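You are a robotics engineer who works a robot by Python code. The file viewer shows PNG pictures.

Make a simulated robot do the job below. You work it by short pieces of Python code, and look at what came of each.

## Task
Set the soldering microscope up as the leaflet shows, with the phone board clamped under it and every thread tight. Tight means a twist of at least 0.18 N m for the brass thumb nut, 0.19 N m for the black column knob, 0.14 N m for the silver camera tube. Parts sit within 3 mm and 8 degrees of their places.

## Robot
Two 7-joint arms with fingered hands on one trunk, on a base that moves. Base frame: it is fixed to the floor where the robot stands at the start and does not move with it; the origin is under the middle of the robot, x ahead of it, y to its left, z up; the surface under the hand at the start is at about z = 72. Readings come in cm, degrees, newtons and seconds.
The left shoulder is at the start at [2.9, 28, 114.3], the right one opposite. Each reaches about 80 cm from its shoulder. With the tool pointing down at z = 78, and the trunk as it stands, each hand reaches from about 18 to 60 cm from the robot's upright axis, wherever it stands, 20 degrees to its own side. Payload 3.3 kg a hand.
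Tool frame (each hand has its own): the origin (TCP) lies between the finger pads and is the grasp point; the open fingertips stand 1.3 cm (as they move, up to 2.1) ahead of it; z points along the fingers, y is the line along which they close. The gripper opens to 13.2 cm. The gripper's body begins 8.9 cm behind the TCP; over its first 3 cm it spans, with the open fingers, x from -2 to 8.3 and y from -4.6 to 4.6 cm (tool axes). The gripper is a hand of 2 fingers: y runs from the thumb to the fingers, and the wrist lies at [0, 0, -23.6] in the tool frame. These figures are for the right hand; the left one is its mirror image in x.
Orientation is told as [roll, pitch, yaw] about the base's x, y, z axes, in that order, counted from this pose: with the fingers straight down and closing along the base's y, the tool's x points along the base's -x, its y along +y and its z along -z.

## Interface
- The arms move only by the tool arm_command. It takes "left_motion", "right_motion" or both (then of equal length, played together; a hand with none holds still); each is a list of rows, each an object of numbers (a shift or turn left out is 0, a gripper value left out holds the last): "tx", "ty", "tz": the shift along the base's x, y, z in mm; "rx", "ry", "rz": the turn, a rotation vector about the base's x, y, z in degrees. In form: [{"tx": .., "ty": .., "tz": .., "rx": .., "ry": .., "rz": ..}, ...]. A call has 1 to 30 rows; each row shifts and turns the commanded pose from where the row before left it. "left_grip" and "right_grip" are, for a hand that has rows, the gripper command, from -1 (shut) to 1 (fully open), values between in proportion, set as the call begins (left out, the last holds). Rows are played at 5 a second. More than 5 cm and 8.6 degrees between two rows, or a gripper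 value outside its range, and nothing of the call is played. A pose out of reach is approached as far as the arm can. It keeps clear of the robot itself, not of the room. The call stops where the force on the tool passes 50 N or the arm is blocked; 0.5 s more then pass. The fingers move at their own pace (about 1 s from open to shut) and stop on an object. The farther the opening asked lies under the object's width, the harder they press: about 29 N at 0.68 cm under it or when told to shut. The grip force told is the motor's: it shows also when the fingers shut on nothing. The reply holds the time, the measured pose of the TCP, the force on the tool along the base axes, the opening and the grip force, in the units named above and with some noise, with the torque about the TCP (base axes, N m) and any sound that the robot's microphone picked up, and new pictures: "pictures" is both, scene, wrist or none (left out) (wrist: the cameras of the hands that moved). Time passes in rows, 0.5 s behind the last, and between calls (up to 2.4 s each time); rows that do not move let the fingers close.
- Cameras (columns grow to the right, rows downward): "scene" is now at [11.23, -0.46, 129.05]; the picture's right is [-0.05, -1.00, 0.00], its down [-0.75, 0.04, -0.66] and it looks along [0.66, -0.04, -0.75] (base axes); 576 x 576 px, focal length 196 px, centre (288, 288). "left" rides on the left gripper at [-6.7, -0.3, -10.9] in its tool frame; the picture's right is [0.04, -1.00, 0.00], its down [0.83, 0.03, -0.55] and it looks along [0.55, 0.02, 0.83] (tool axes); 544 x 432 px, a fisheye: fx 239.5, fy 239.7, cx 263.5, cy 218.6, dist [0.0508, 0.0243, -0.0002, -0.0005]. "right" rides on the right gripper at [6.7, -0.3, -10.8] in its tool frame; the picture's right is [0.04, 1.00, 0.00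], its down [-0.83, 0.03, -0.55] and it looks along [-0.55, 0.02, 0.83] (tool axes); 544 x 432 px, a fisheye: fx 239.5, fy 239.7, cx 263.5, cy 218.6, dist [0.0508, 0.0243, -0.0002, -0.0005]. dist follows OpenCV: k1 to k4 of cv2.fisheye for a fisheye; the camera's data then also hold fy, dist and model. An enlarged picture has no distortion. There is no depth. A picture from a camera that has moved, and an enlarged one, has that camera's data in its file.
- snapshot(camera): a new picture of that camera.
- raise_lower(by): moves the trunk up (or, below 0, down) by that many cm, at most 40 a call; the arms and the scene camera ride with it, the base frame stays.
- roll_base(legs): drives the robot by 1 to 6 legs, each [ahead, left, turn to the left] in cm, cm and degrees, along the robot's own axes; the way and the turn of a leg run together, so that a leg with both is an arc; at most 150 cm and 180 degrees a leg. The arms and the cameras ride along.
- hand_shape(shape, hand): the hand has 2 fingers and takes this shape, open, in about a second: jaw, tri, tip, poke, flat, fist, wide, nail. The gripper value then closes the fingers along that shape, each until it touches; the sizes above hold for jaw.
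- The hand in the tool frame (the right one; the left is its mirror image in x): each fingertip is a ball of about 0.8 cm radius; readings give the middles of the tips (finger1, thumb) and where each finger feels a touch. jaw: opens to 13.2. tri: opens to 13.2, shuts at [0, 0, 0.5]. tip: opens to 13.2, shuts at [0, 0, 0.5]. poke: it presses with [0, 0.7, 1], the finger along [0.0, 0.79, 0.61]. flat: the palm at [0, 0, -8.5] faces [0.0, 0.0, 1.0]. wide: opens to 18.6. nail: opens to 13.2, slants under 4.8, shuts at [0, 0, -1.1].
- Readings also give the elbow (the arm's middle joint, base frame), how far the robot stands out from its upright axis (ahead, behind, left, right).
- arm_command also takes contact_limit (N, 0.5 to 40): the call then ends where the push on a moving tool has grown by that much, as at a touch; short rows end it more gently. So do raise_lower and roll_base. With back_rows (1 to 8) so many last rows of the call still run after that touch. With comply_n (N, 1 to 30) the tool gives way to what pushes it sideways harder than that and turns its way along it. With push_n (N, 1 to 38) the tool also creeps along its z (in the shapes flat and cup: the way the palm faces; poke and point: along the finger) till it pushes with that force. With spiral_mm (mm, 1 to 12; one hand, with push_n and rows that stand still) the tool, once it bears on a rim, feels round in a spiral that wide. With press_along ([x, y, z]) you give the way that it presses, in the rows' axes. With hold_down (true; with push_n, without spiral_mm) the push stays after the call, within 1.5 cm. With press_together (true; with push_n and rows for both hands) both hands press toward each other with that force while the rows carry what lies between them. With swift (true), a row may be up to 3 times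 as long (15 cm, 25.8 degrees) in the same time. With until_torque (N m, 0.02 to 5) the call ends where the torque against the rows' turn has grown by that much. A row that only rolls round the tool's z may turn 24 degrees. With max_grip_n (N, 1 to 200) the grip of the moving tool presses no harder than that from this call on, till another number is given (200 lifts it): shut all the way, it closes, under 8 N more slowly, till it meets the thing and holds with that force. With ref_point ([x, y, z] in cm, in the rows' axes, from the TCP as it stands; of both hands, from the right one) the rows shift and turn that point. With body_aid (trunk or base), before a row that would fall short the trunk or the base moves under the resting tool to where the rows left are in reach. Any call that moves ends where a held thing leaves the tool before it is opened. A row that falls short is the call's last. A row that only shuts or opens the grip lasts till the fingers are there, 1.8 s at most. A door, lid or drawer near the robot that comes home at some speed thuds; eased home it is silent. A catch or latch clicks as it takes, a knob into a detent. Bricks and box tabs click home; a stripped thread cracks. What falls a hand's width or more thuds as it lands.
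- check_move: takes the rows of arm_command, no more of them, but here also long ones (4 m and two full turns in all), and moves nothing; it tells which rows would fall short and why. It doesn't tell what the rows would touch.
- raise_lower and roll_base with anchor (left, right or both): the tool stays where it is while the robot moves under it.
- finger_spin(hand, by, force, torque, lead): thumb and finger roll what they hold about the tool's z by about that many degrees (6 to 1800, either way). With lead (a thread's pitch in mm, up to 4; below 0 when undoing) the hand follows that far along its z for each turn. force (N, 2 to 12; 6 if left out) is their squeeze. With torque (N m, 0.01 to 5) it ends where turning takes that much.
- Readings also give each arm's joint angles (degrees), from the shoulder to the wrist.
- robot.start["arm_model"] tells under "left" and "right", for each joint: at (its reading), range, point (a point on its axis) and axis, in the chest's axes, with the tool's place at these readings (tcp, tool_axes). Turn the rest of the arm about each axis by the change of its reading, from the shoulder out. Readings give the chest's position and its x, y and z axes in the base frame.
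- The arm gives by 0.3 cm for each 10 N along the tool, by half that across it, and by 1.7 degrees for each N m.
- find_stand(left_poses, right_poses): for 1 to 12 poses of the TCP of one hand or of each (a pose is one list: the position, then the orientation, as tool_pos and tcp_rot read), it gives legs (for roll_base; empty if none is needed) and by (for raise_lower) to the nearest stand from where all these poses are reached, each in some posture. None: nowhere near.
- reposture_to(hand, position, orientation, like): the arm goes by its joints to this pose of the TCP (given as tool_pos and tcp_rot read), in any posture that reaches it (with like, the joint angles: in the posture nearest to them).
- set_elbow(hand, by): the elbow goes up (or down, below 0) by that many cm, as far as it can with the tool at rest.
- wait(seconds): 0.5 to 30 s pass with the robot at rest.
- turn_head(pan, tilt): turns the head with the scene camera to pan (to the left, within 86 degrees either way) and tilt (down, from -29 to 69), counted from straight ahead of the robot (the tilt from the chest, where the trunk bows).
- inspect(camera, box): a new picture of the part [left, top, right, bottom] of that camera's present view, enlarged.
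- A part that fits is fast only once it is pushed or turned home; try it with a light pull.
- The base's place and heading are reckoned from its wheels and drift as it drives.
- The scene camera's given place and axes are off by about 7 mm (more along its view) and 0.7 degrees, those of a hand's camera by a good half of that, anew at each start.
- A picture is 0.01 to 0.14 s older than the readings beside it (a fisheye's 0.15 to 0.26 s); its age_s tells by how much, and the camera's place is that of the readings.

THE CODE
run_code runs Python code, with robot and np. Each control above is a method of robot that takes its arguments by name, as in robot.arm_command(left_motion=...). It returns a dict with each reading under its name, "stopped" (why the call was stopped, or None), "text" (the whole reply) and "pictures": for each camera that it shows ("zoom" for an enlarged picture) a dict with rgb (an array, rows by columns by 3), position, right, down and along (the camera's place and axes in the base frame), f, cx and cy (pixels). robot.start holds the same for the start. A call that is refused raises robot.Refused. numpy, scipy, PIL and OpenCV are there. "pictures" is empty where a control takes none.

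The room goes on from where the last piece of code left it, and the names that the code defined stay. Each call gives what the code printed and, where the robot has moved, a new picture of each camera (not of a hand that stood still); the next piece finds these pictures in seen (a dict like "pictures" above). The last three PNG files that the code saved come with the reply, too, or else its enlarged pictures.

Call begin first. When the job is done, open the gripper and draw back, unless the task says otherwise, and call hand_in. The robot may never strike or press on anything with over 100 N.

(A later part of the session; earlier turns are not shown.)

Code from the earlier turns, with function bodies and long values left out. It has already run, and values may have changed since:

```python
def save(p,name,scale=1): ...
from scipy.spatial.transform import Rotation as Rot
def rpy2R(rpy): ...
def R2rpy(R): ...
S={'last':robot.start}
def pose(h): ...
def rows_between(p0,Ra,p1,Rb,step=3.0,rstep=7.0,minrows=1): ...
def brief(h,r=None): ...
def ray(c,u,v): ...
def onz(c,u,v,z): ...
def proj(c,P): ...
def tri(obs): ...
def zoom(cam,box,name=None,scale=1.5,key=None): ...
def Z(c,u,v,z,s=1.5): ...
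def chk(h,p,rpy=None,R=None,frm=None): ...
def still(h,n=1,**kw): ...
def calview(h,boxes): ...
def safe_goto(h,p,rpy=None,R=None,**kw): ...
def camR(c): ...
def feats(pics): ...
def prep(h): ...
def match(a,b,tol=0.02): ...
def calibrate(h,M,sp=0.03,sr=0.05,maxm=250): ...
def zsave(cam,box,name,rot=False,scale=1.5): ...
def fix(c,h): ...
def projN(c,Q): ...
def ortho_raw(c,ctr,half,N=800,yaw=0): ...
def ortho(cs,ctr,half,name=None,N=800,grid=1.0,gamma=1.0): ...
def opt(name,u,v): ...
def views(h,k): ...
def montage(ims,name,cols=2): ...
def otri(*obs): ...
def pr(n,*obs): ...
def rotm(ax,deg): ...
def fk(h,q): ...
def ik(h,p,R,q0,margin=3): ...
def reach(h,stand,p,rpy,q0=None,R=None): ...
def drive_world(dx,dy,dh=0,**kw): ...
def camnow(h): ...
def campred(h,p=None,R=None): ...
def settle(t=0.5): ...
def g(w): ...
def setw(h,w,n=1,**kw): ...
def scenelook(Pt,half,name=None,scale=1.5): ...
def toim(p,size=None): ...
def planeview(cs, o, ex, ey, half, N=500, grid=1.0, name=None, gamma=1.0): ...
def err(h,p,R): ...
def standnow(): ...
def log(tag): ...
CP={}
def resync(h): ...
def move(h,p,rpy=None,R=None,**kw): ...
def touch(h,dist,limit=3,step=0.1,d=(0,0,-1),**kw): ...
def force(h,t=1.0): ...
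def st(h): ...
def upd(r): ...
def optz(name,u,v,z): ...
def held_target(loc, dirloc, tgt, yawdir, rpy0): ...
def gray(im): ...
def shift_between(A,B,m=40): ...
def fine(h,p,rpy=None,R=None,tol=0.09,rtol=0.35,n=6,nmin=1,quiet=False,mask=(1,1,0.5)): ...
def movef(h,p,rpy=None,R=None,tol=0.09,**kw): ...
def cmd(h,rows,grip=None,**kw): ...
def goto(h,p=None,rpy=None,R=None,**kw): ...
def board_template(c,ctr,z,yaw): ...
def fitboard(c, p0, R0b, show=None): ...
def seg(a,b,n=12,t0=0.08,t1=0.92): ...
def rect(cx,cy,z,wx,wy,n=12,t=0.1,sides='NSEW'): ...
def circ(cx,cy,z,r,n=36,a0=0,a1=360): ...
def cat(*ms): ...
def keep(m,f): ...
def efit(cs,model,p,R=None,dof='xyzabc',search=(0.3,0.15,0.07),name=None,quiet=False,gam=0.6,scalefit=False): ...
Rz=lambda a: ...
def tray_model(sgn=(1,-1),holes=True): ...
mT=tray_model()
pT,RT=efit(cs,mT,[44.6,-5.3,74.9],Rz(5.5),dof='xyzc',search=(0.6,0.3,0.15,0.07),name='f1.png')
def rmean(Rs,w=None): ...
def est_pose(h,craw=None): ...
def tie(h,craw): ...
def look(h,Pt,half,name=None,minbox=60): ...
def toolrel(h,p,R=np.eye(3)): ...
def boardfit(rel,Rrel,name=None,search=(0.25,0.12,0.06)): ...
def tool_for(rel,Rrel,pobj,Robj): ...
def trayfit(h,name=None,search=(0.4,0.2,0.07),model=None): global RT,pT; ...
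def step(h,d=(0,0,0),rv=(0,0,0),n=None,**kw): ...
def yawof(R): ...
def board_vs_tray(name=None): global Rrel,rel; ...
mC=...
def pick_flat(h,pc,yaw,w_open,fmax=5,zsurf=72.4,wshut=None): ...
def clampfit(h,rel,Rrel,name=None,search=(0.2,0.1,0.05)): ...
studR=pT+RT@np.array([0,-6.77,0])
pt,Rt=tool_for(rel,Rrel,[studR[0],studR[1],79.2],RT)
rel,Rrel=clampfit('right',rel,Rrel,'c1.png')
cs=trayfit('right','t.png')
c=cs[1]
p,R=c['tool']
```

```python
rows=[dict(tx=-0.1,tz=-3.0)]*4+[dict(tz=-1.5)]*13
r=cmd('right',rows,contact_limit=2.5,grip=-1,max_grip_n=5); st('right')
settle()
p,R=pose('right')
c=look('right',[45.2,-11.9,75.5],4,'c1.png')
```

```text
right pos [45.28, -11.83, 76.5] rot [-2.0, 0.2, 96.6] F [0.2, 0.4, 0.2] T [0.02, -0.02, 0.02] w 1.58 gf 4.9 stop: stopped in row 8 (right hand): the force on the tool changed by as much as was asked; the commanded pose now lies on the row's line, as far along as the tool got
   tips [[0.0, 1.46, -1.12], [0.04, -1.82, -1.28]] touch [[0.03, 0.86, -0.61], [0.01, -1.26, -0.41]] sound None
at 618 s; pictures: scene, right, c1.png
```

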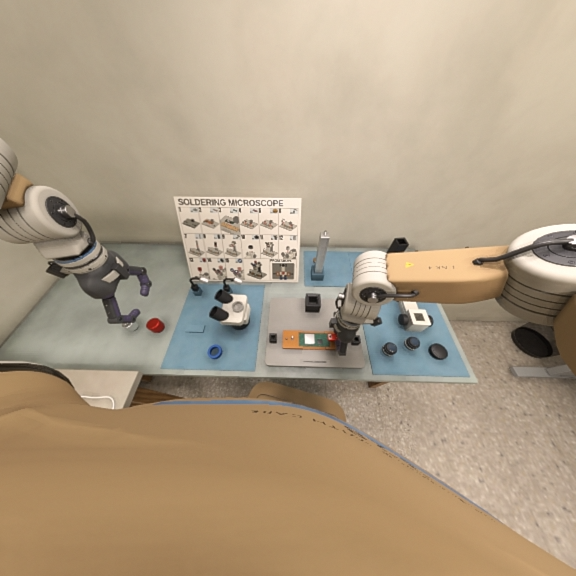

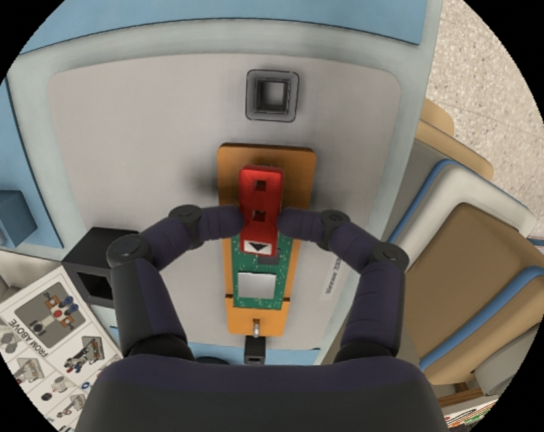

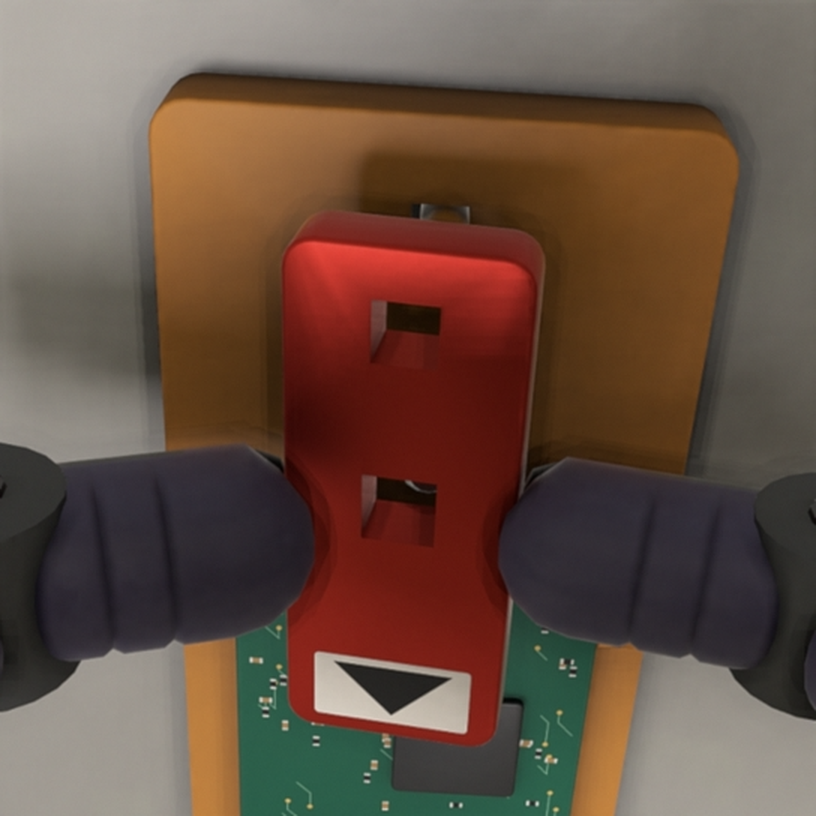

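```python
cmd('right',[dict(tx=-1.7,ty=-0.1,tz=0.3),dict(tx=0)]); 
c=look('right',[45.2,-11.9,75.5],4,'c0.png')
r=cmd('right',[dict(tz=-1.0)]*19,contact_limit=3.0); st('right')
settle()
c=look('right',[45.2,-11.9,75.5],4,'c1.png')
```

```text
right pos [45.03, -11.83, 75.47] rot [-2.0, 0.1, 96.7] F [0.4, -0.1, 0.0] T [0.02, 0.0, 0.0] w 1.58 gf 5.4 stop: stopped in row 15 (right hand): the force on the tool changed by as much as was asked; the commanded pose now lies on the row's line, as far along as the tool got
   tips [[0.0, 1.46, -1.12], [0.04, -1.82, -1.28]] touch [[-0.09, 0.89, -0.68], [-0.01, -1.28, -0.37]] sound None
at 622 s; pictures: scene, right, c0.png, c1.png
```

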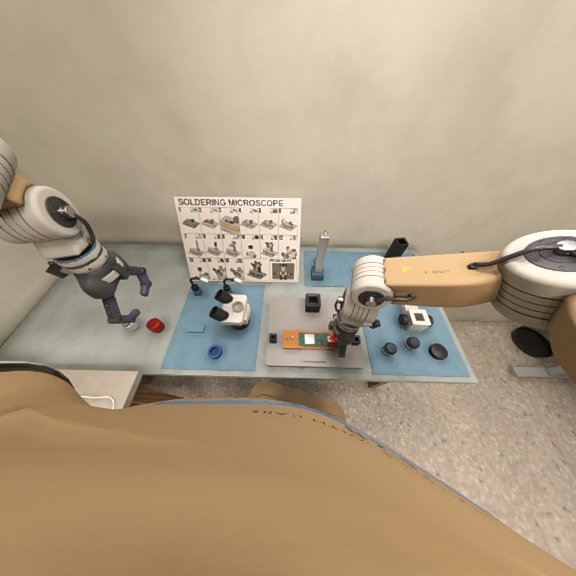

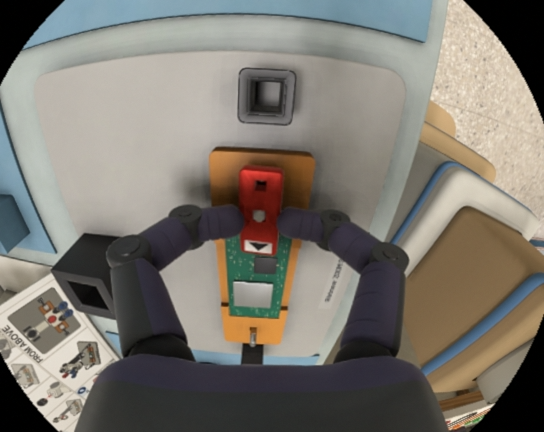

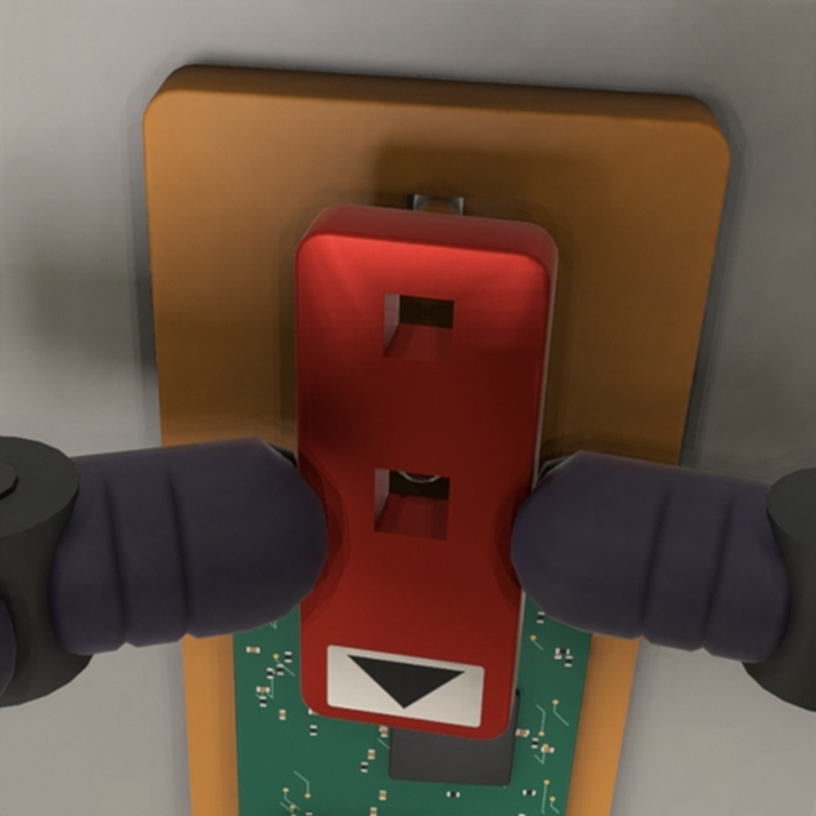

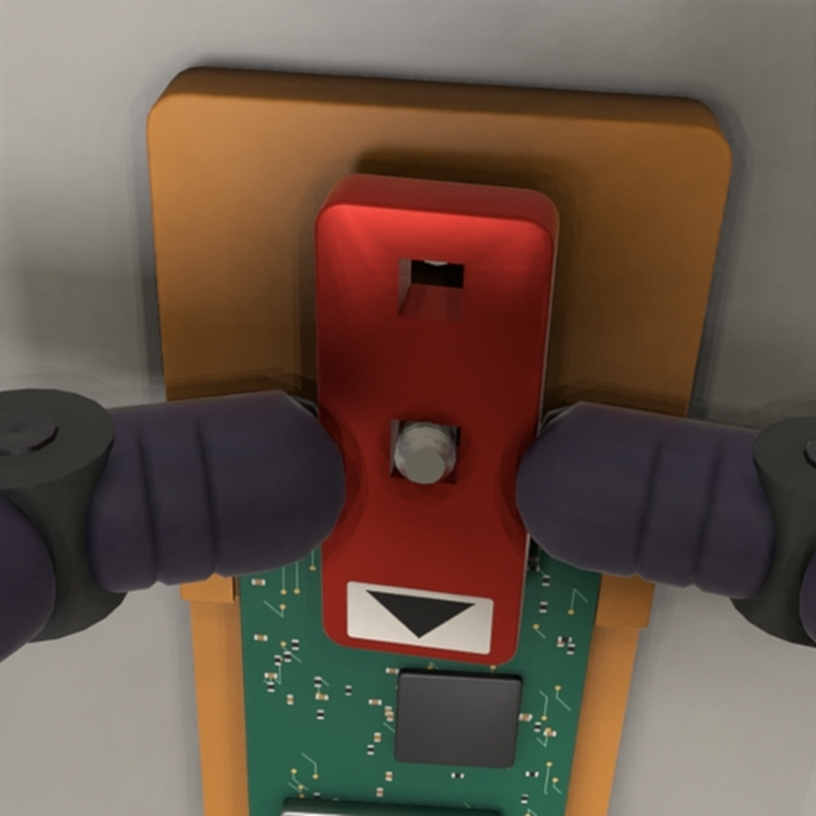

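```python
p,R=c['tool']
pb,Rb=efit([c],mC,[45.15,-11.92,76.2],Rot.from_euler('xyz',[0,6,6.2],degrees=True).as_matrix(),search=(0.15,0.08,0.04),name='c1.png')
print(toolrel('right',pb,Rb))
pT,RT=efit([c],mT,pT,RT,dof='xyc',search=(0.2,0.1,0.05))
print('stud',pT+RT@np.array([0,-6.77,0]),'pin',pT+RT@np.array([0,-8.56,0]))
X=mC[0]; print(X[(abs(X[:,0])<0.4)&(X[:,1]<-1)][:,1].min(),X[(abs(X[:,0])<0.4)&(X[:,1]<-1)][:,1].max())
```

```text
fit [ 45.138 -11.946  76.23 ] rpy [-1.7   6.45  6.51] sc 1.000 inl 95/106 med 0.004
(array([ 0.153, -0.072, -0.751]), array([[ 0.002, -1.   , -0.027],
       [-0.989,  0.002, -0.147],
       [ 0.147,  0.027, -0.989]]))
fit [44.484 -5.209 74.754] rpy [0.   0.   5.89] sc 1.000 inl 28/76 med 0.005
stud [ 45.178 -11.944  74.754] pin [ 45.361 -13.724  74.754]
-2.075 -1.485
at 622 s; pictures: c1.png
```

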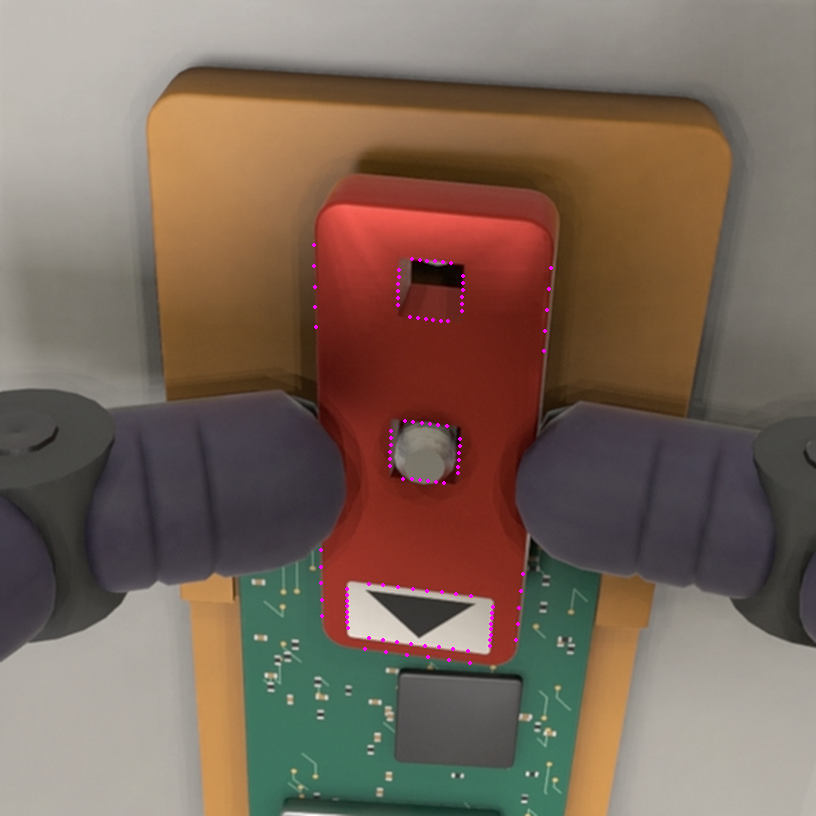

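```python
ax=RT@np.array([0,1,0]); rv=-5.5*ax
pc=pb-Rb[:,2]*0.33; p,R=c['tool']; dp=(Rot.from_rotvec(rv,degrees=True).as_matrix()-np.eye(3))@(p-pc)
print(dp)
step('right',dp,rv,n=3); st('right')
r=cmd('right',[dict(tz=-1.0)]*10,contact_limit=3.0); st('right')
settle()
c=look('right',[45.2,-11.9,75.5],4,'c1.png')
```

```text
[0.041 0.004 0.001]
right pos [45.02, -11.82, 75.43] rot [-7.2, 0.1, 96.6] F [0.4, -0.5, 0.0] T [-0.02, 0.02, -0.02] w 1.57 gf 5.3 stop: None
   tips [[0.0, 1.46, -1.12], [0.04, -1.82, -1.28]] touch [[0.02, 0.89, -0.53], [-0.01, -1.27, -0.38]] sound None
right pos [44.98, -11.82, 74.69] rot [-7.2, 0.2, 96.5] F [-0.7, -0.2, 1.3] T [-0.02, -0.03, 0.0] w 1.58 gf 5.1 stop: stopped in row 10 (right hand): the force on the tool changed by as much as was asked; the commanded pose now lies on the row's line, as far along as the tool got
   tips [[0.0, 1.46, -1.12], [0.04, -1.82, -1.28]] touch [[-0.01, 0.86, -0.76], [0.03, -1.34, -0.49]] sound None
at 626 s; pictures: scene, right, c1.png
```

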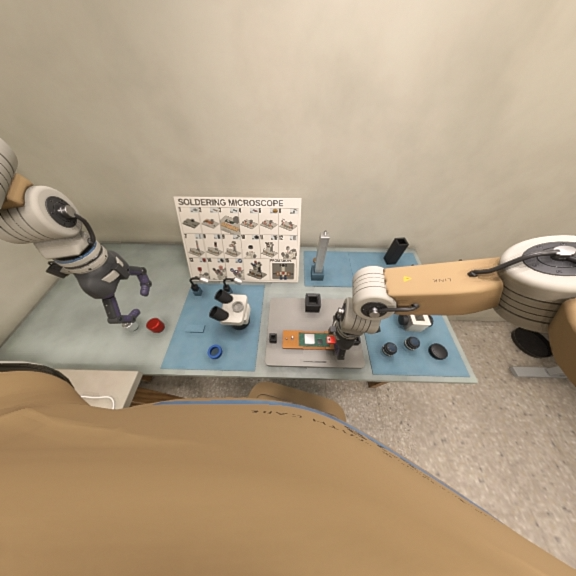

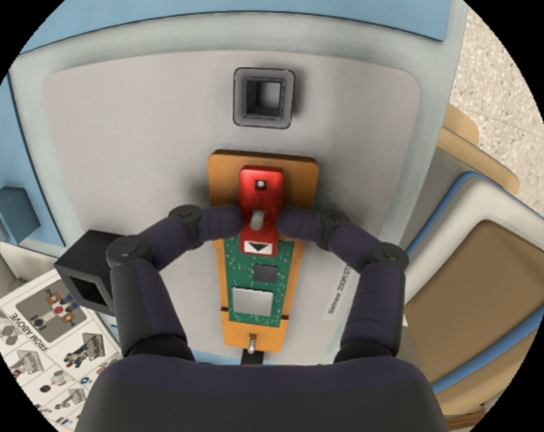

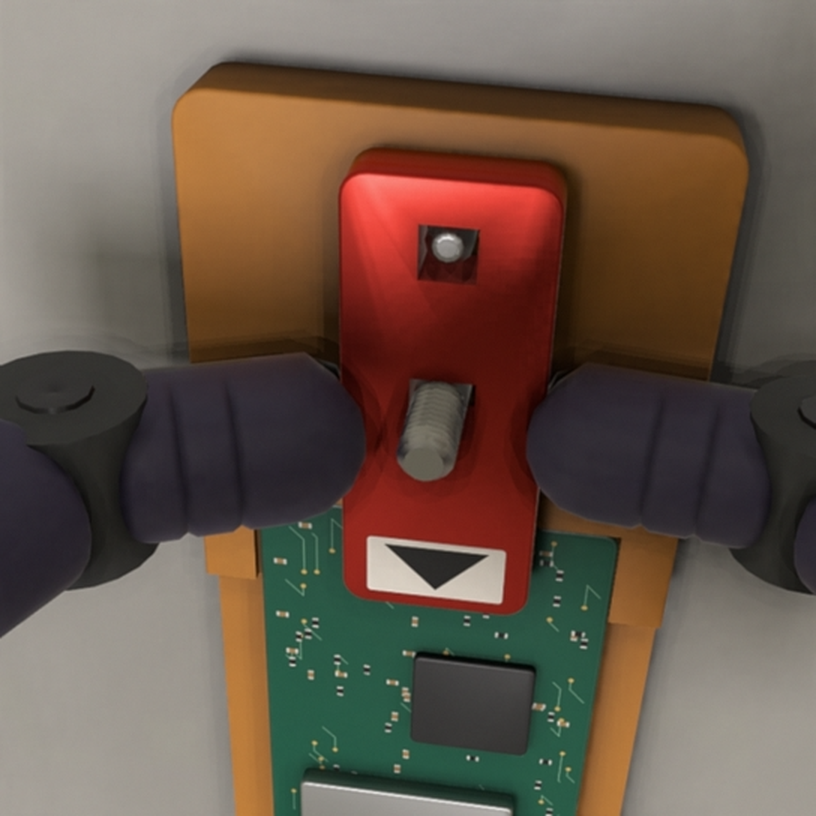

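```python
step('right',(0,0,0.1),n=1)
setw('right',3.0,3); st('right')
step('right',(0,0,2.0),n=4)
move('right',[45.2,-11.8,80],[0,0,96],step=1.0); settle()
cs=trayfit('right')
c=look('right',[45.2,-11.9,75.5],4)
pb,Rb=efit([c],mC,[45.15,-11.92,75.5],RT,search=(0.15,0.08,0.04),name='c1.png')
```

```text
right pos [44.95, -11.64, 74.88] rot [-7.1, 0.1, 96.7] F [-0.2, 0.7, 0.5] T [-0.01, 0.0, 0.0] w 2.83 gf 0.0 stop: None
   tips [[0.05, 2.34, -1.15], [0.0, -2.33, -1.2]] touch None sound None
fit [44.402 -5.398 74.723] rpy [0.   0.   5.77] sc 1.000 inl 62/152 med 0.003
fit [ 45.059 -11.947  75.511] rpy [0.03 0.15 4.53] sc 1.000 inl 94/106 med 0.004
at 631 s; pictures: scene, right, c1.png
```

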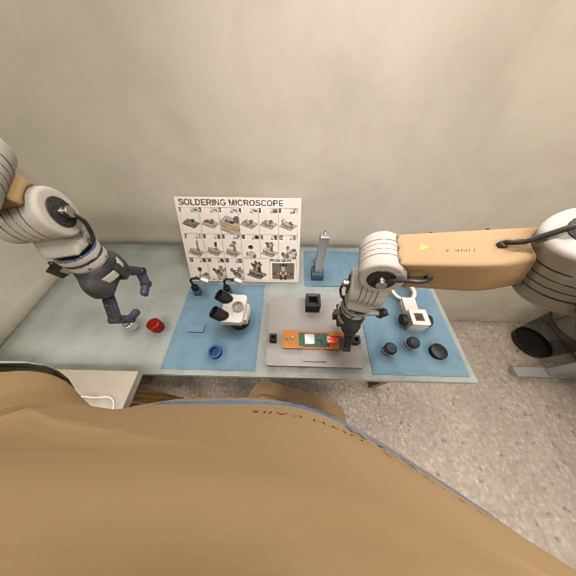

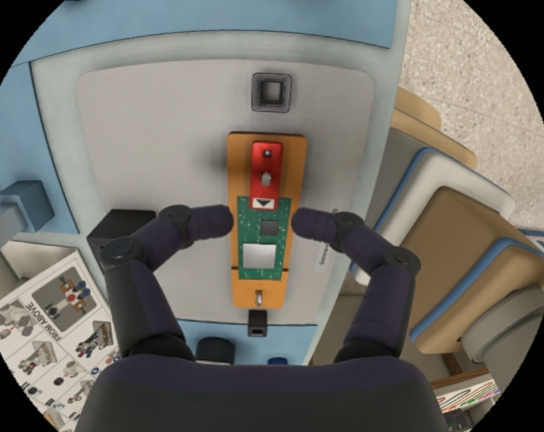

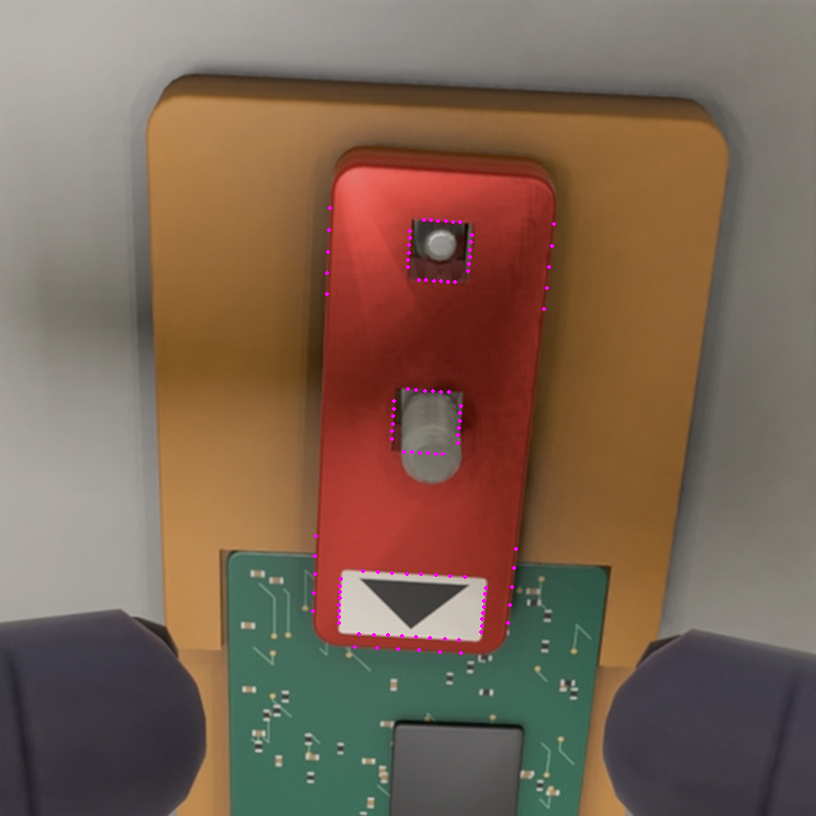

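```python
pT=np.array([44.48,-5.2,74.8]); RT=Rz(5.8) if Rz(5.8).shape==(3,3) else None
print(robot.start['arm_model']['right'])
```

```text
{'at': [130.6, 14.61, -103.61, 95.31, -83.71, 36.18, 78.25], 'range': [[-66.0, 170.0], [-23.0, 147.0], [-147.0, 147.0], [2.0, 144.0], [-84.0, 84.0], [-115.0, 115.0], [-172.0, 172.0]], 'point': [[1.53, -21.41, 0.08], [1.53, -28.02, 0.08], [7.93, -30.22, 5.61], [23.81, -32.7, 18.46], [31.31, -14.16, 18.73], [35.68, -15.02, 13.22], [35.95, -15.02, 7.73]], 'axis': [[0.0, -1.0, 0.0], [0.6539, 0.0, -0.7566], [0.7321, -0.2523, 0.6327], [-0.5906, 0.2277, 0.7742], [0.7604, -0.1642, 0.6284], [0.2038, 0.979, 0.0091], [0.0489, -0.0008, -0.9988]], 'slides': [False, False, False, False, False, False, False], 'tcp': [36.83, -15.04, -10.39], 'tool_axes': [[-0.9988, 0.0003, -0.0489], [0.0003, 1.0, -0.0008], [0.0489, -0.0008, -0.9988]]}
at 631 s; pictures: none, as the robot has not moved
```

```python
RT=rotm([0,0,1],5.8)
for zc in (117,120,123.5):
    A=(17.4,-4.9,34.3,zc)
    print('zc',zc)
    for nm,p,yaws in [('clamp2',(78,-44.3,72),(79,-101)),('studL',(43.9,1.6,74.7),(-84,96,6,186)),('studLup',(43.9,1.6,79),(-84,96)),('studR',(45.2,-11.9,76),(6,96,186)),('nut1',(72.2,-23.3,72.5),(6,96,186)),('nut2',(79.7,-4.2,72.5),(6,96,186))]:
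        for y in yaws:
            print('  ',nm,y,reach('right',A,p,[0,0,y]))
print('B')
B=(12.2,-0.87,-7.6,120.2)
for y in (-84,6,96,186): print(y,reach('right',B,(43.9,1.6,74.7),[0,0,y]),reach('left',B,(43.9,1.6,74.7),[0,0,y]))
```

```text
zc 117
   clamp2 79 (array([  88.,   69., -144.,   57.,  -39.,   26.,  -44.]), np.float64(0.02))
   clamp2 -101 (array([  79.,   70., -125.,   53.,  -49.,   22.,  128.]), np.float64(0.02))
   studL -84 (array([  99.,   -8., -134.,  114.,  -44.,   -8., -127.]), np.float64(0.0))
   studL 96 (array([  91.,   -2., -124.,  113.,  -57.,  -11.,   49.]), np.float64(0.0))
   studL 6 (array([  84.,    3., -115.,  112.,  -68.,  -14.,  136.]), np.float64(0.0))
   studL 186 (array([  99.,   -8., -134.,  114.,  -44.,   -8.,  -37.]), np.float64(0.0))
   studLup -84 (array([  98.,    0., -119.,  119.,  -60.,   -6., -127.]), np.float64(0.02))
   studLup 96 (array([  84.,    5., -104.,  117.,  -80.,  -11.,   50.]), np.float64(0.0))
   studR 6 (array([  80.,   24., -116.,  140.,  -77.,  -29.,  143.]), np.float64(0.0))
   studR 96 (array([  88.,   19., -128.,  140.,  -64.,  -29.,   53.]), np.float64(0.0))
   studR 186 (array([  88.,   19., -128.,  140.,  -64.,  -29.,  -37.]), np.float64(0.0))
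   nut1 6 (array([  90.,   58., -128.,   90.,  -52.,    0.,   60.]), np.float64(0.0))
   nut1 96 (array([  90.,   58., -128.,   90.,  -52.,    0.,  -30.]), np.float64(0.0))
   nut1 186 (array([  90.,   58., -128.,   90.,  -52.,    0., -120.]), np.float64(0.0))
   nut2 6 (array([  77.,    8., -139.,   18.,  -54.,   40.,   58.]), np.float64(0.02))
   nut2 96 (array([  77.,    8., -139.,   18.,  -54.,   40.,  -32.]), np.float64(0.02))
   nut2 186 (array([  82.,   12., -144.,   32.,  -45.,   38., -111.]), np.float64(0.02))
zc 120
   clamp2 79 (array([  75.,   66., -134.,   50.,  -37.,   28.,  -44.]), np.float64(0.0))
   clamp2 -101 (array([  71.,   66., -125.,   48.,  -42.,   26.,  131.]), np.float64(0.0))
   studL -84 (array([  95.,   -9., -138.,  109.,  -42.,  -10., -129.]), np.float64(0.0))
   studL 96 (array([  80.,    2., -118.,  107.,  -65.,  -17.,   42.]), np.float64(0.0))
   studL 6 (array([  80.,    2., -118.,  107.,  -65.,  -17.,  131.]), np.float64(0.0))
   studL 186 (array([  95.,   -9., -138.,  109.,  -42.,  -10.,  -39.]), np.float64(0.0))
   studLup -84 (array([ 101.,   -7., -132.,  116.,  -46.,   -7., -126.]), np.float64(0.0))
   studLup 96 (array([  93.,   -1., -123.,  115.,  -58.,  -10.,   50.]), np.float64(0.0))
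   studR 6 (array([  75.,   25., -118.,  134.,  -74.,  -33.,  136.]), np.float64(0.0))
   studR 96 (array([  75.,   25., -118.,  134.,  -74.,  -33.,   46.]), np.float64(0.0))
   studR 186 (array([  84.,   20., -130.,  134.,  -61.,  -33.,  -44.]), np.float64(0.0))
   nut1 6 (array([  85.,   56., -129.,   85.,  -47.,    1.,   59.]), np.float64(0.0))
   nut1 96 (array([  85.,   56., -129.,   85.,  -47.,    1.,  -31.]), np.float64(0.0))
   nut1 186 (array([  85.,   56., -129.,   85.,  -47.,    1., -121.]), np.float64(0.0))
   nut2 6 (array([  73.,    8., -144.,   18.,  -45.,   42.,   66.]), np.float64(0.35))
   nut2 96 (array([  73.,    8., -144.,   18.,  -45.,   42.,  -24.]), np.float64(0.34))
   nut2 186 (array([  73.,    8., -144.,   18.,  -45.,   42., -114.]), np.float64(0.34))
zc 123.5
   clamp2 79 (array([  68.,   59., -143.,   43.,  -21.,   34.,  -32.]), np.float64(0.0))
   clamp2 -101 (array([  61.,   60., -124.,   37.,  -35.,   31.,  134.]), np.float64(0.01))
   studL -84 (array([  89.,  -11., -143.,  103.,  -38.,  -11., -132.]), np.float64(0.0))
   studL 96 (array([  75.,    2., -121.,  100.,  -62.,  -20.,   36.]), np.float64(0.0))
   studL 6 (array([  75.,    2., -121.,  100.,  -62.,  -20.,  126.]), np.float64(0.0))
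   studL 186 (array([  75.,    2., -121.,  100.,  -62.,  -20.,  -54.]), np.float64(0.0))
   studLup -84 (array([  96.,   -9., -137.,  111.,  -43.,   -9., -129.]), np.float64(0.0))
   studLup 96 (array([  81.,    2., -117.,  108.,  -66.,  -17.,   43.]), np.float64(0.0))
   studR 6 (array([  69.,   27., -119.,  127.,  -69.,  -37.,  126.]), np.float64(0.01))
   studR 96 (array([  79.,   20., -133.,  127.,  -55.,  -36.,   38.]), np.float64(0.0))
   studR 186 (array([  79.,   20., -133.,  127.,  -55.,  -36.,  -52.]), np.float64(0.0))
   nut1 6 (array([  79.,   52., -130.,   79.,  -41.,    2.,   58.]), np.float64(0.0))
   nut1 96 (array([  79.,   52., -130.,   79.,  -41.,    2.,  -32.]), np.float64(0.0))
   nut1 186 (array([  79.,   52., -130.,   79.,  -41.,    2., -122.]), np.float64(0.0))
   nut2 6 (array([  72.,   10., -144.,   25.,  -37.,   36.,   72.]), np.float64(1.3))
   nut2 96 (array([  66.,    5., -144.,    8.,  -42.,   43.,  -25.]), np.float64(1.28))
   nut2 186 (array([  66.,    5., -144.,    8.,  -42.,   43., -115.]), np.float64(1.27))
B
-84 (array([ 59., -20., -84.,  53., -81., -32., 144.]), np.float64(1.48)) (array([  90.,   -8., -131.,   93.,  -49.,   -1., -156.]), np.float64(0.0))
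6 (array([ 59., -20., -83.,  53., -81., -33.,  54.]), np.float64(1.49)) (array([  82.,   -3., -119.,   90.,  -61.,   -8.,  -73.]), np.float64(0.0))
96 (array([ 59., -20., -84.,  53., -81., -32., -36.]), np.float64(1.49)) (array([  75.,    0., -108.,   88.,  -72.,  -14.,   11.]), np.float64(0.0))
186 (array([ 18., -20., -51.,  75.,   8., -99., 122.]), np.float64(1.42)) (array([ 68.,   2., -98.,  86., -80., -21.,  97.]), np.float64(0.0))
at 631 s; pictures: none, as the robot has not moved
```

```python
move('right',[45,-14,88],[0,0,96],step=2.5)
move('right',[44,-28,94],[0,0,60],step=3)
r=drive_world(0,0,42.0)
b=S['last']['robot x, y, heading']
r=drive_world(17.4-b[0],-4.9-b[1])
resync('left');resync('right'); st('right'); st('left')
r=upd(robot.turn_head(pan=-50,tilt=50))
```

```text
base [12.23, -1.11, 33.9] None [12.67, -0.34, 120.23]
base [17.29, -5.07, 34.3] None [17.84, -4.43, 120.26]
right pos [59.1, -3.61, 93.74] rot [0.2, -0.2, 101.7] F [0.7, -0.9, -0.7] T [-0.03, 0.03, -0.01] w 2.83 gf 0.0 stop: None
   tips [[0.05, 2.34, -1.15], [0.0, -2.33, -1.2]] touch None sound None
left pos [13.63, 41.85, 95.03] rot [-0.1, -0.2, 141.6] F [0.3, -0.9, 0.6] T [-0.03, -0.02, 0.01] w 3.49 gf 0.0 stop: None
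   tips [[0.0, 2.46, -1.07], [0.02, -2.65, -1.1]] touch None sound None
at 639 s; pictures: scene, right, left
```

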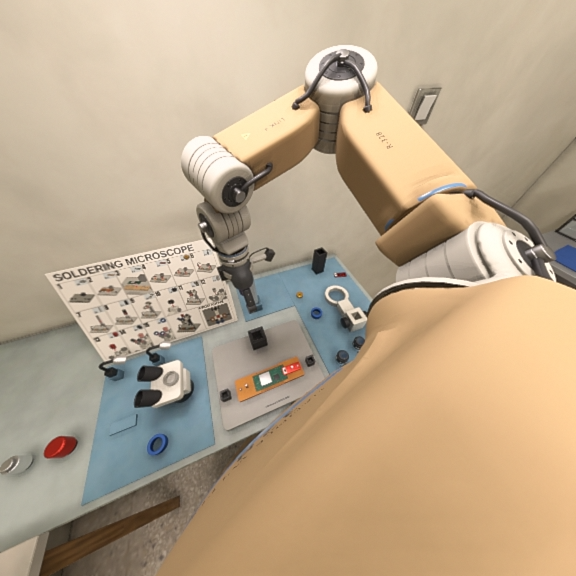

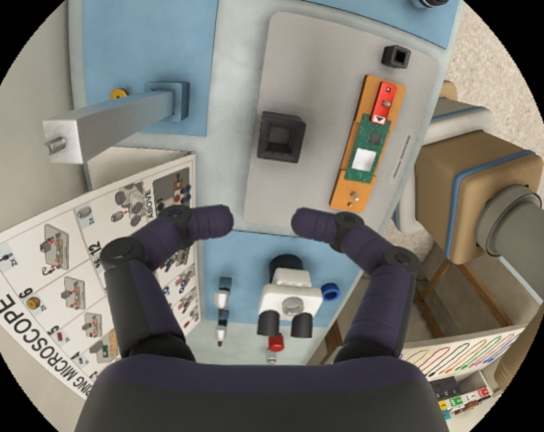

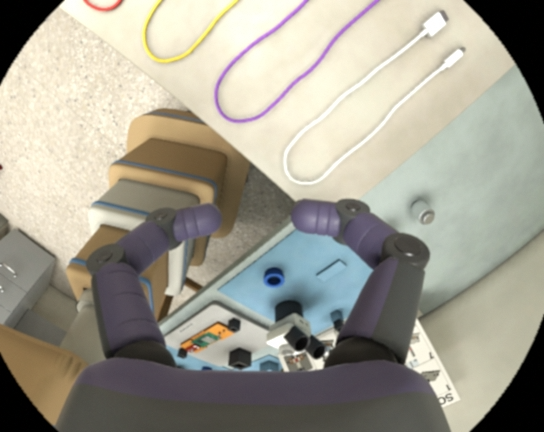

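```python
move('right',[60,-25,92],[0,0,85],step=3)
move('right',[77,-45,88],[0,0,79],step=3)
move('right',[77.8,-45,80],[0,0,79],step=1.5,contact_limit=4); settle()
c=look('right',[78,-44.3,73],4)
pC2,RC2=efit([c],mC,[78,-44.3,73.08],rotm([0,0,1],-11),dof='xyc',search=(0.6,0.3,0.15,0.06),name='c1.png'); print(S['last']['right_joint angles'])
```

```text
NOT REACHABLE [77, -45, 88] None right hand would fall short: row 1, 2, 3 (row 1: joint 3, 5 at its end (1 is at the shoulder); short by 4.5 cm and 1.0 degrees; another posture of the arm reaches the last pose; with body_aid the robot looks for a place from which the rows are in reach)
right fingertips at the last pose, as now bent (base frame): [[74.7, -44.6, 89.0], [79.3, -45.5, 89.1]]
Traceback (most recent call last):
  File "code102", line 2, in <module>
    move('right',[77,-45,88],[0,0,79],step=3)
    ~~~~^^^^^^^^^^^^^^^^^^^^^^^^^^^^^^^^^^^^^
  File "code31", line 41, in move
    if r is None: raise RuntimeError('unreachable')
                  ^^^^^^^^^^^^^^^^^^^^^^^^^^^^^^^^^
RuntimeError: unreachable
at 642 s; pictures: scene, right
```

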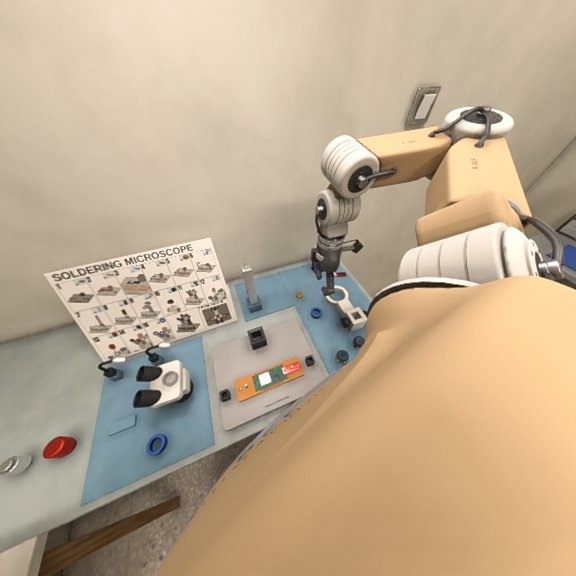

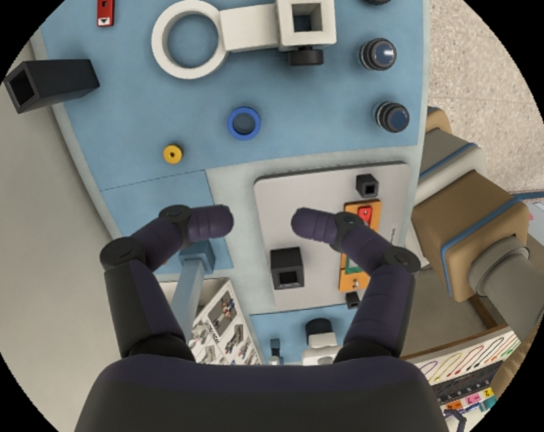

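```python
print(S['last']['right_joint angles'],S['last']['chest position'])
def chkpath(h,wps):
    p0,Ra=pose(h); rows=[]
    for p,rpy in wps:
        Rb=rpy2R(rpy) if np.ndim(rpy)==1 else rpy
        rows+=rows_between(p0,Ra,p,Rb,step=10,rstep=20); p0,Ra=np.array(p,float),Rb
    r=robot.check_move(**{h+'_motion':rows}); return len(rows),r['text']
print(chkpath('right',[([66,-25,83],[0,0,85]),([72,-44,81],[0,0,79]),([77.8,-45,80],[0,0,79]),([78,-44.3,72],[0,0,79])]))
```

```text
[132.9, 76.5, -129.7, 138.9, -83.7, 6.5, 8.9] [17.78, -4.5, 120.18]
(7, 'every row is in reach\nright fingertips at the last pose, as now bent (base frame): [[75.7, -43.9, 73.0], [80.3, -44.8, 73.1]]')
at 642 s; pictures: scene
```

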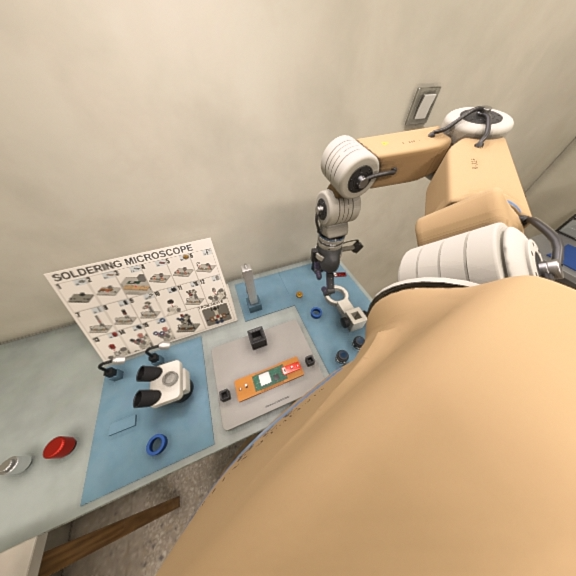

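```python
move('right',[66,-25,83],[0,0,85],step=2.5)
move('right',[72,-44.5,81],[0,0,79],step=2.5)
move('right',[77.8,-45,80],[0,0,79],step=1.5,contact_limit=4); settle()
c=look('right',[78,-44.3,73],4)
pC2,RC2=efit([c],mC,[78,-44.3,73.08],rotm([0,0,1],-11),dof='xyc',search=(0.6,0.3,0.15,0.06),name='c1.png'); print(S['last']['right_joint angles'])
```

```text
fit [ 78.228 -44.047  73.08 ] rpy [  0.     0.   -10.38] sc 1.000 inl 94/106 med 0.012
[94.4, 75.0, -127.2, 57.8, -60.4, 18.0, -57.0]
at 650 s; pictures: scene, right, c1.png
```

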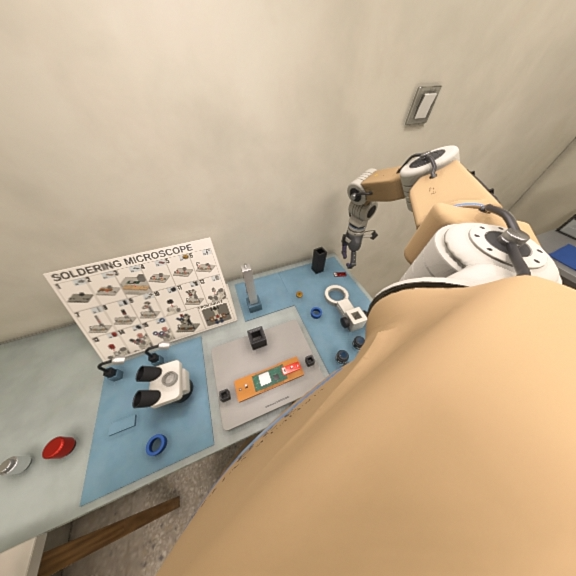

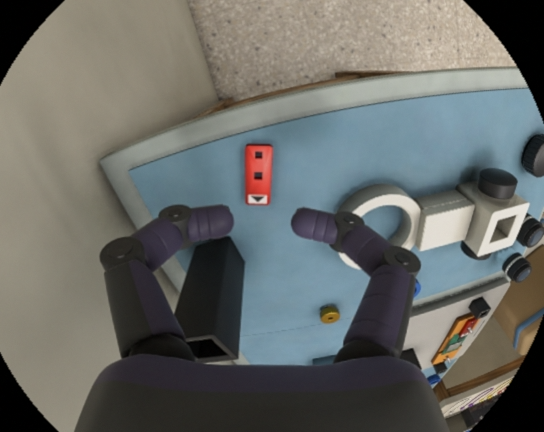

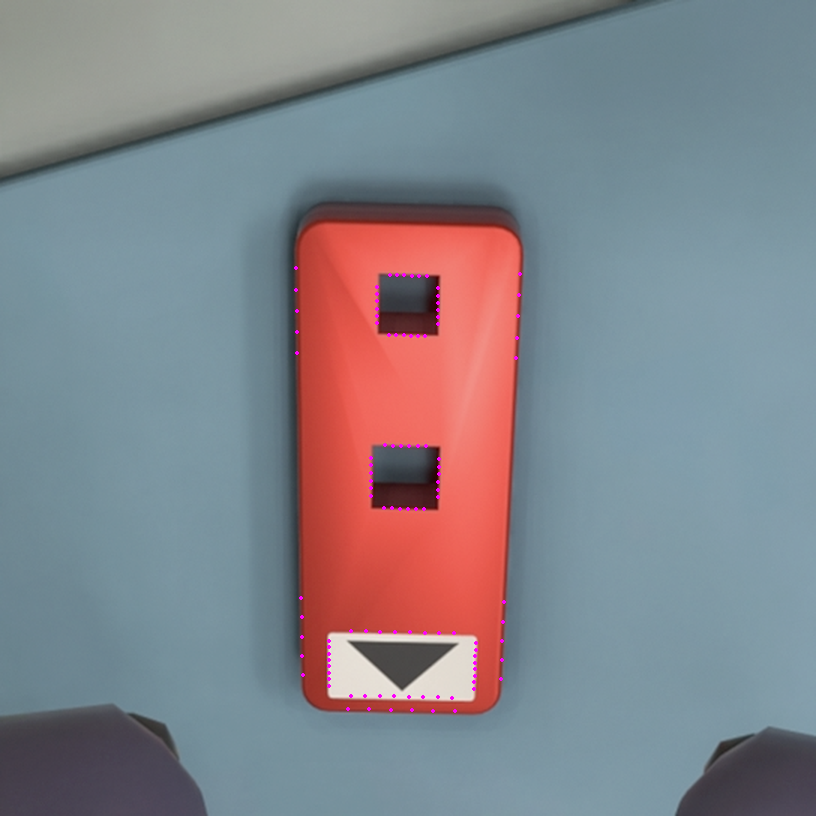

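```python
wps=[([78.2,-44.2,72],[0,0,79.6]),([78.2,-44.2,77.5],[0,0,79.6]),([71,-42,78.5],[0,0,85]),([64,-24,79],[0,0,140]),([56,-14,80.5],[0,0,200]),([47,-2,80.5],[0,0,255]),([43.9,1.6,78.5],[0,0,275.8]),([43.9,1.6,74.7],[0,0,275.8])]
print(chkpath('right',wps))
```

```text
(16, 'every row is in reach\nright fingertips at the last pose, as now bent (base frame): [[46.2, 1.7, 75.9], [41.5, 1.2, 76.0]]')
at 650 s; pictures: scene
```

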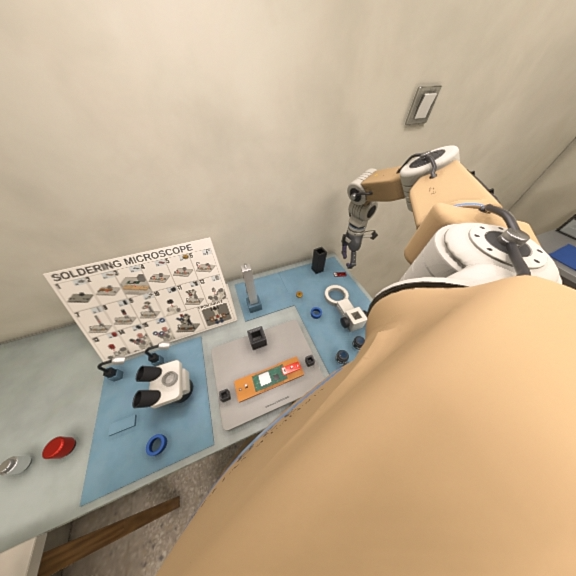

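```python
pc=pC2+RC2@np.array([0,-0.15,0]); yw=90+yawof(RC2) if abs(yawof(RC2)+10.4)<1 else 79.6
print(pc,yw)
pick_flat('right',pc,yw,3.3,fmax=5)
settle()
c=look('right',pC2,3.6)
pb,Rb=efit([c],mC,[CP['right']['p'][0],pC2[1],73.1],RC2,search=(0.3,0.15,0.06),name='c1.png')
rel,Rrel=toolrel('right',pb,Rb); print(rel,Rrel)
```

```text
[ 78.201 -44.194  73.08 ] 79.62247198286133
fine 1 [-0.029 -0.024  0.04 ] [-0.054 -0.295 -0.178] F [-0.9, -0.6, 0.8]
right pos [78.27, -43.97, 72.09] rot [0.4, 0.0, 79.8] F [-0.6, -1.4, 1.6] T [0.0, 0.01, -0.01] w 3.29 gf 0.1 stop: None
   tips [[0.01, 2.51, -1.06], [0.03, -2.54, -1.18]] touch [[-0.02, 2.07, -0.32], [-0.06, -2.5, -0.32]] sound None
right pos [78.33, -44.06, 72.09] rot [0.2, 0.0, 79.8] F [1.1, -0.4, 2.2] T [0.0, -0.03, 0.05] w 1.8 gf 4.9 stop: None
   tips [[0.03, 1.48, -1.1], [0.01, -2.02, -1.23]] touch [[-0.02, 0.87, -1.02], [-0.01, -1.45, -0.81]] sound None
fit [ 78.463 -44.182  73.177] rpy [ -0.11   0.37 -10.53] sc 1.000 inl 103/106 med 0.003
[ 0.124 -0.126 -1.062] [[ 0.005 -1.    -0.001]
 [-1.    -0.005 -0.003]
 [ 0.003  0.001 -1.   ]]
at 659 s; pictures: scene, right, c1.png
```

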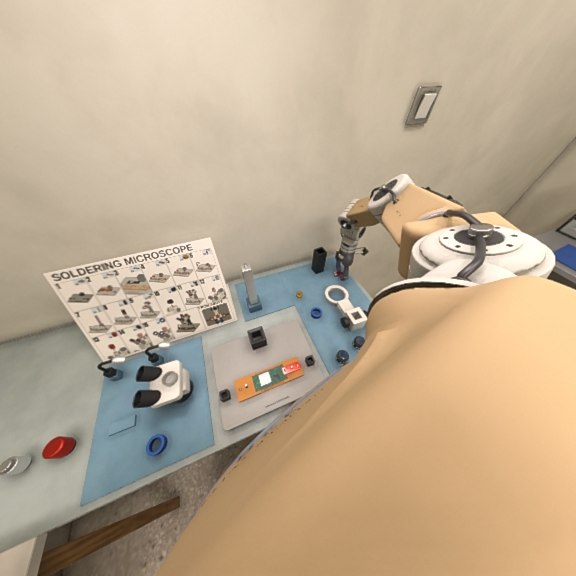

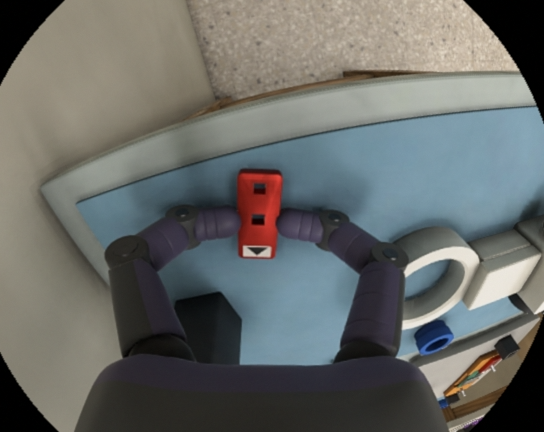

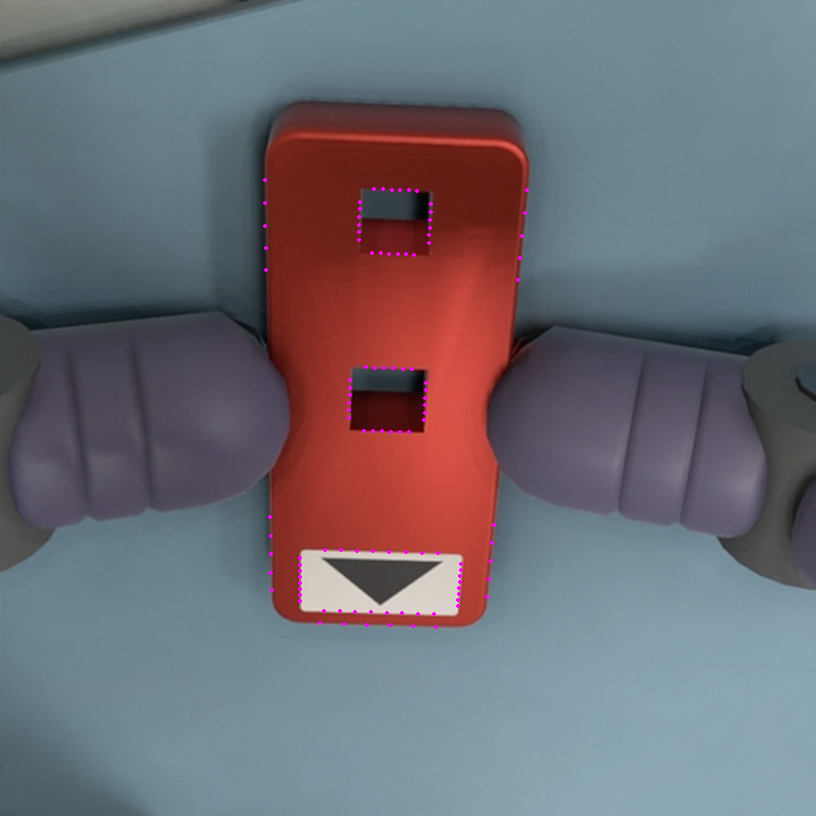

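```python
step('right',(0,0,1.5),n=4); settle(); st('right')
rel,Rrel=clampfit('right',rel,Rrel)
settle(3); st('right')
rel,Rrel=clampfit('right',rel,Rrel,'c1.png')
```

```text
right pos [78.3, -44.08, 73.43] rot [0.3, 0.0, 79.8] F [-0.3, -0.7, -0.1] T [0.03, 0.01, 0.05] w 1.72 gf 4.6 stop: None
   tips [[0.03, 1.48, -1.1], [-0.01, -2.01, -1.1]] touch [[-0.05, 0.96, -0.97], [-0.01, -1.3, -0.87]] sound None
fit [ 78.468 -44.248  74.456] rpy [  0.11   1.89 -10.59] sc 1.000 inl 102/106 med 0.003
   rel [ 0.13  -0.116 -1.015] t 661.0 w 1.72
right pos [78.3, -44.07, 73.43] rot [0.3, 0.1, 79.8] F [-0.5, 0.8, -0.4] T [0.03, 0.01, -0.02] w 1.72 gf 4.5 stop: None
   tips [[0.03, 1.48, -1.1], [-0.01, -2.01, -1.1]] touch [[0.02, 0.9, -0.99], [0.06, -1.3, -0.91]] sound None
fit [ 78.467 -44.248  74.452] rpy [  0.09   1.87 -10.59] sc 1.000 inl 101/106 med 0.004
   rel [ 0.129 -0.116 -1.013] t 664.0 w 1.72
at 664 s; pictures: scene, right, c1.png
```

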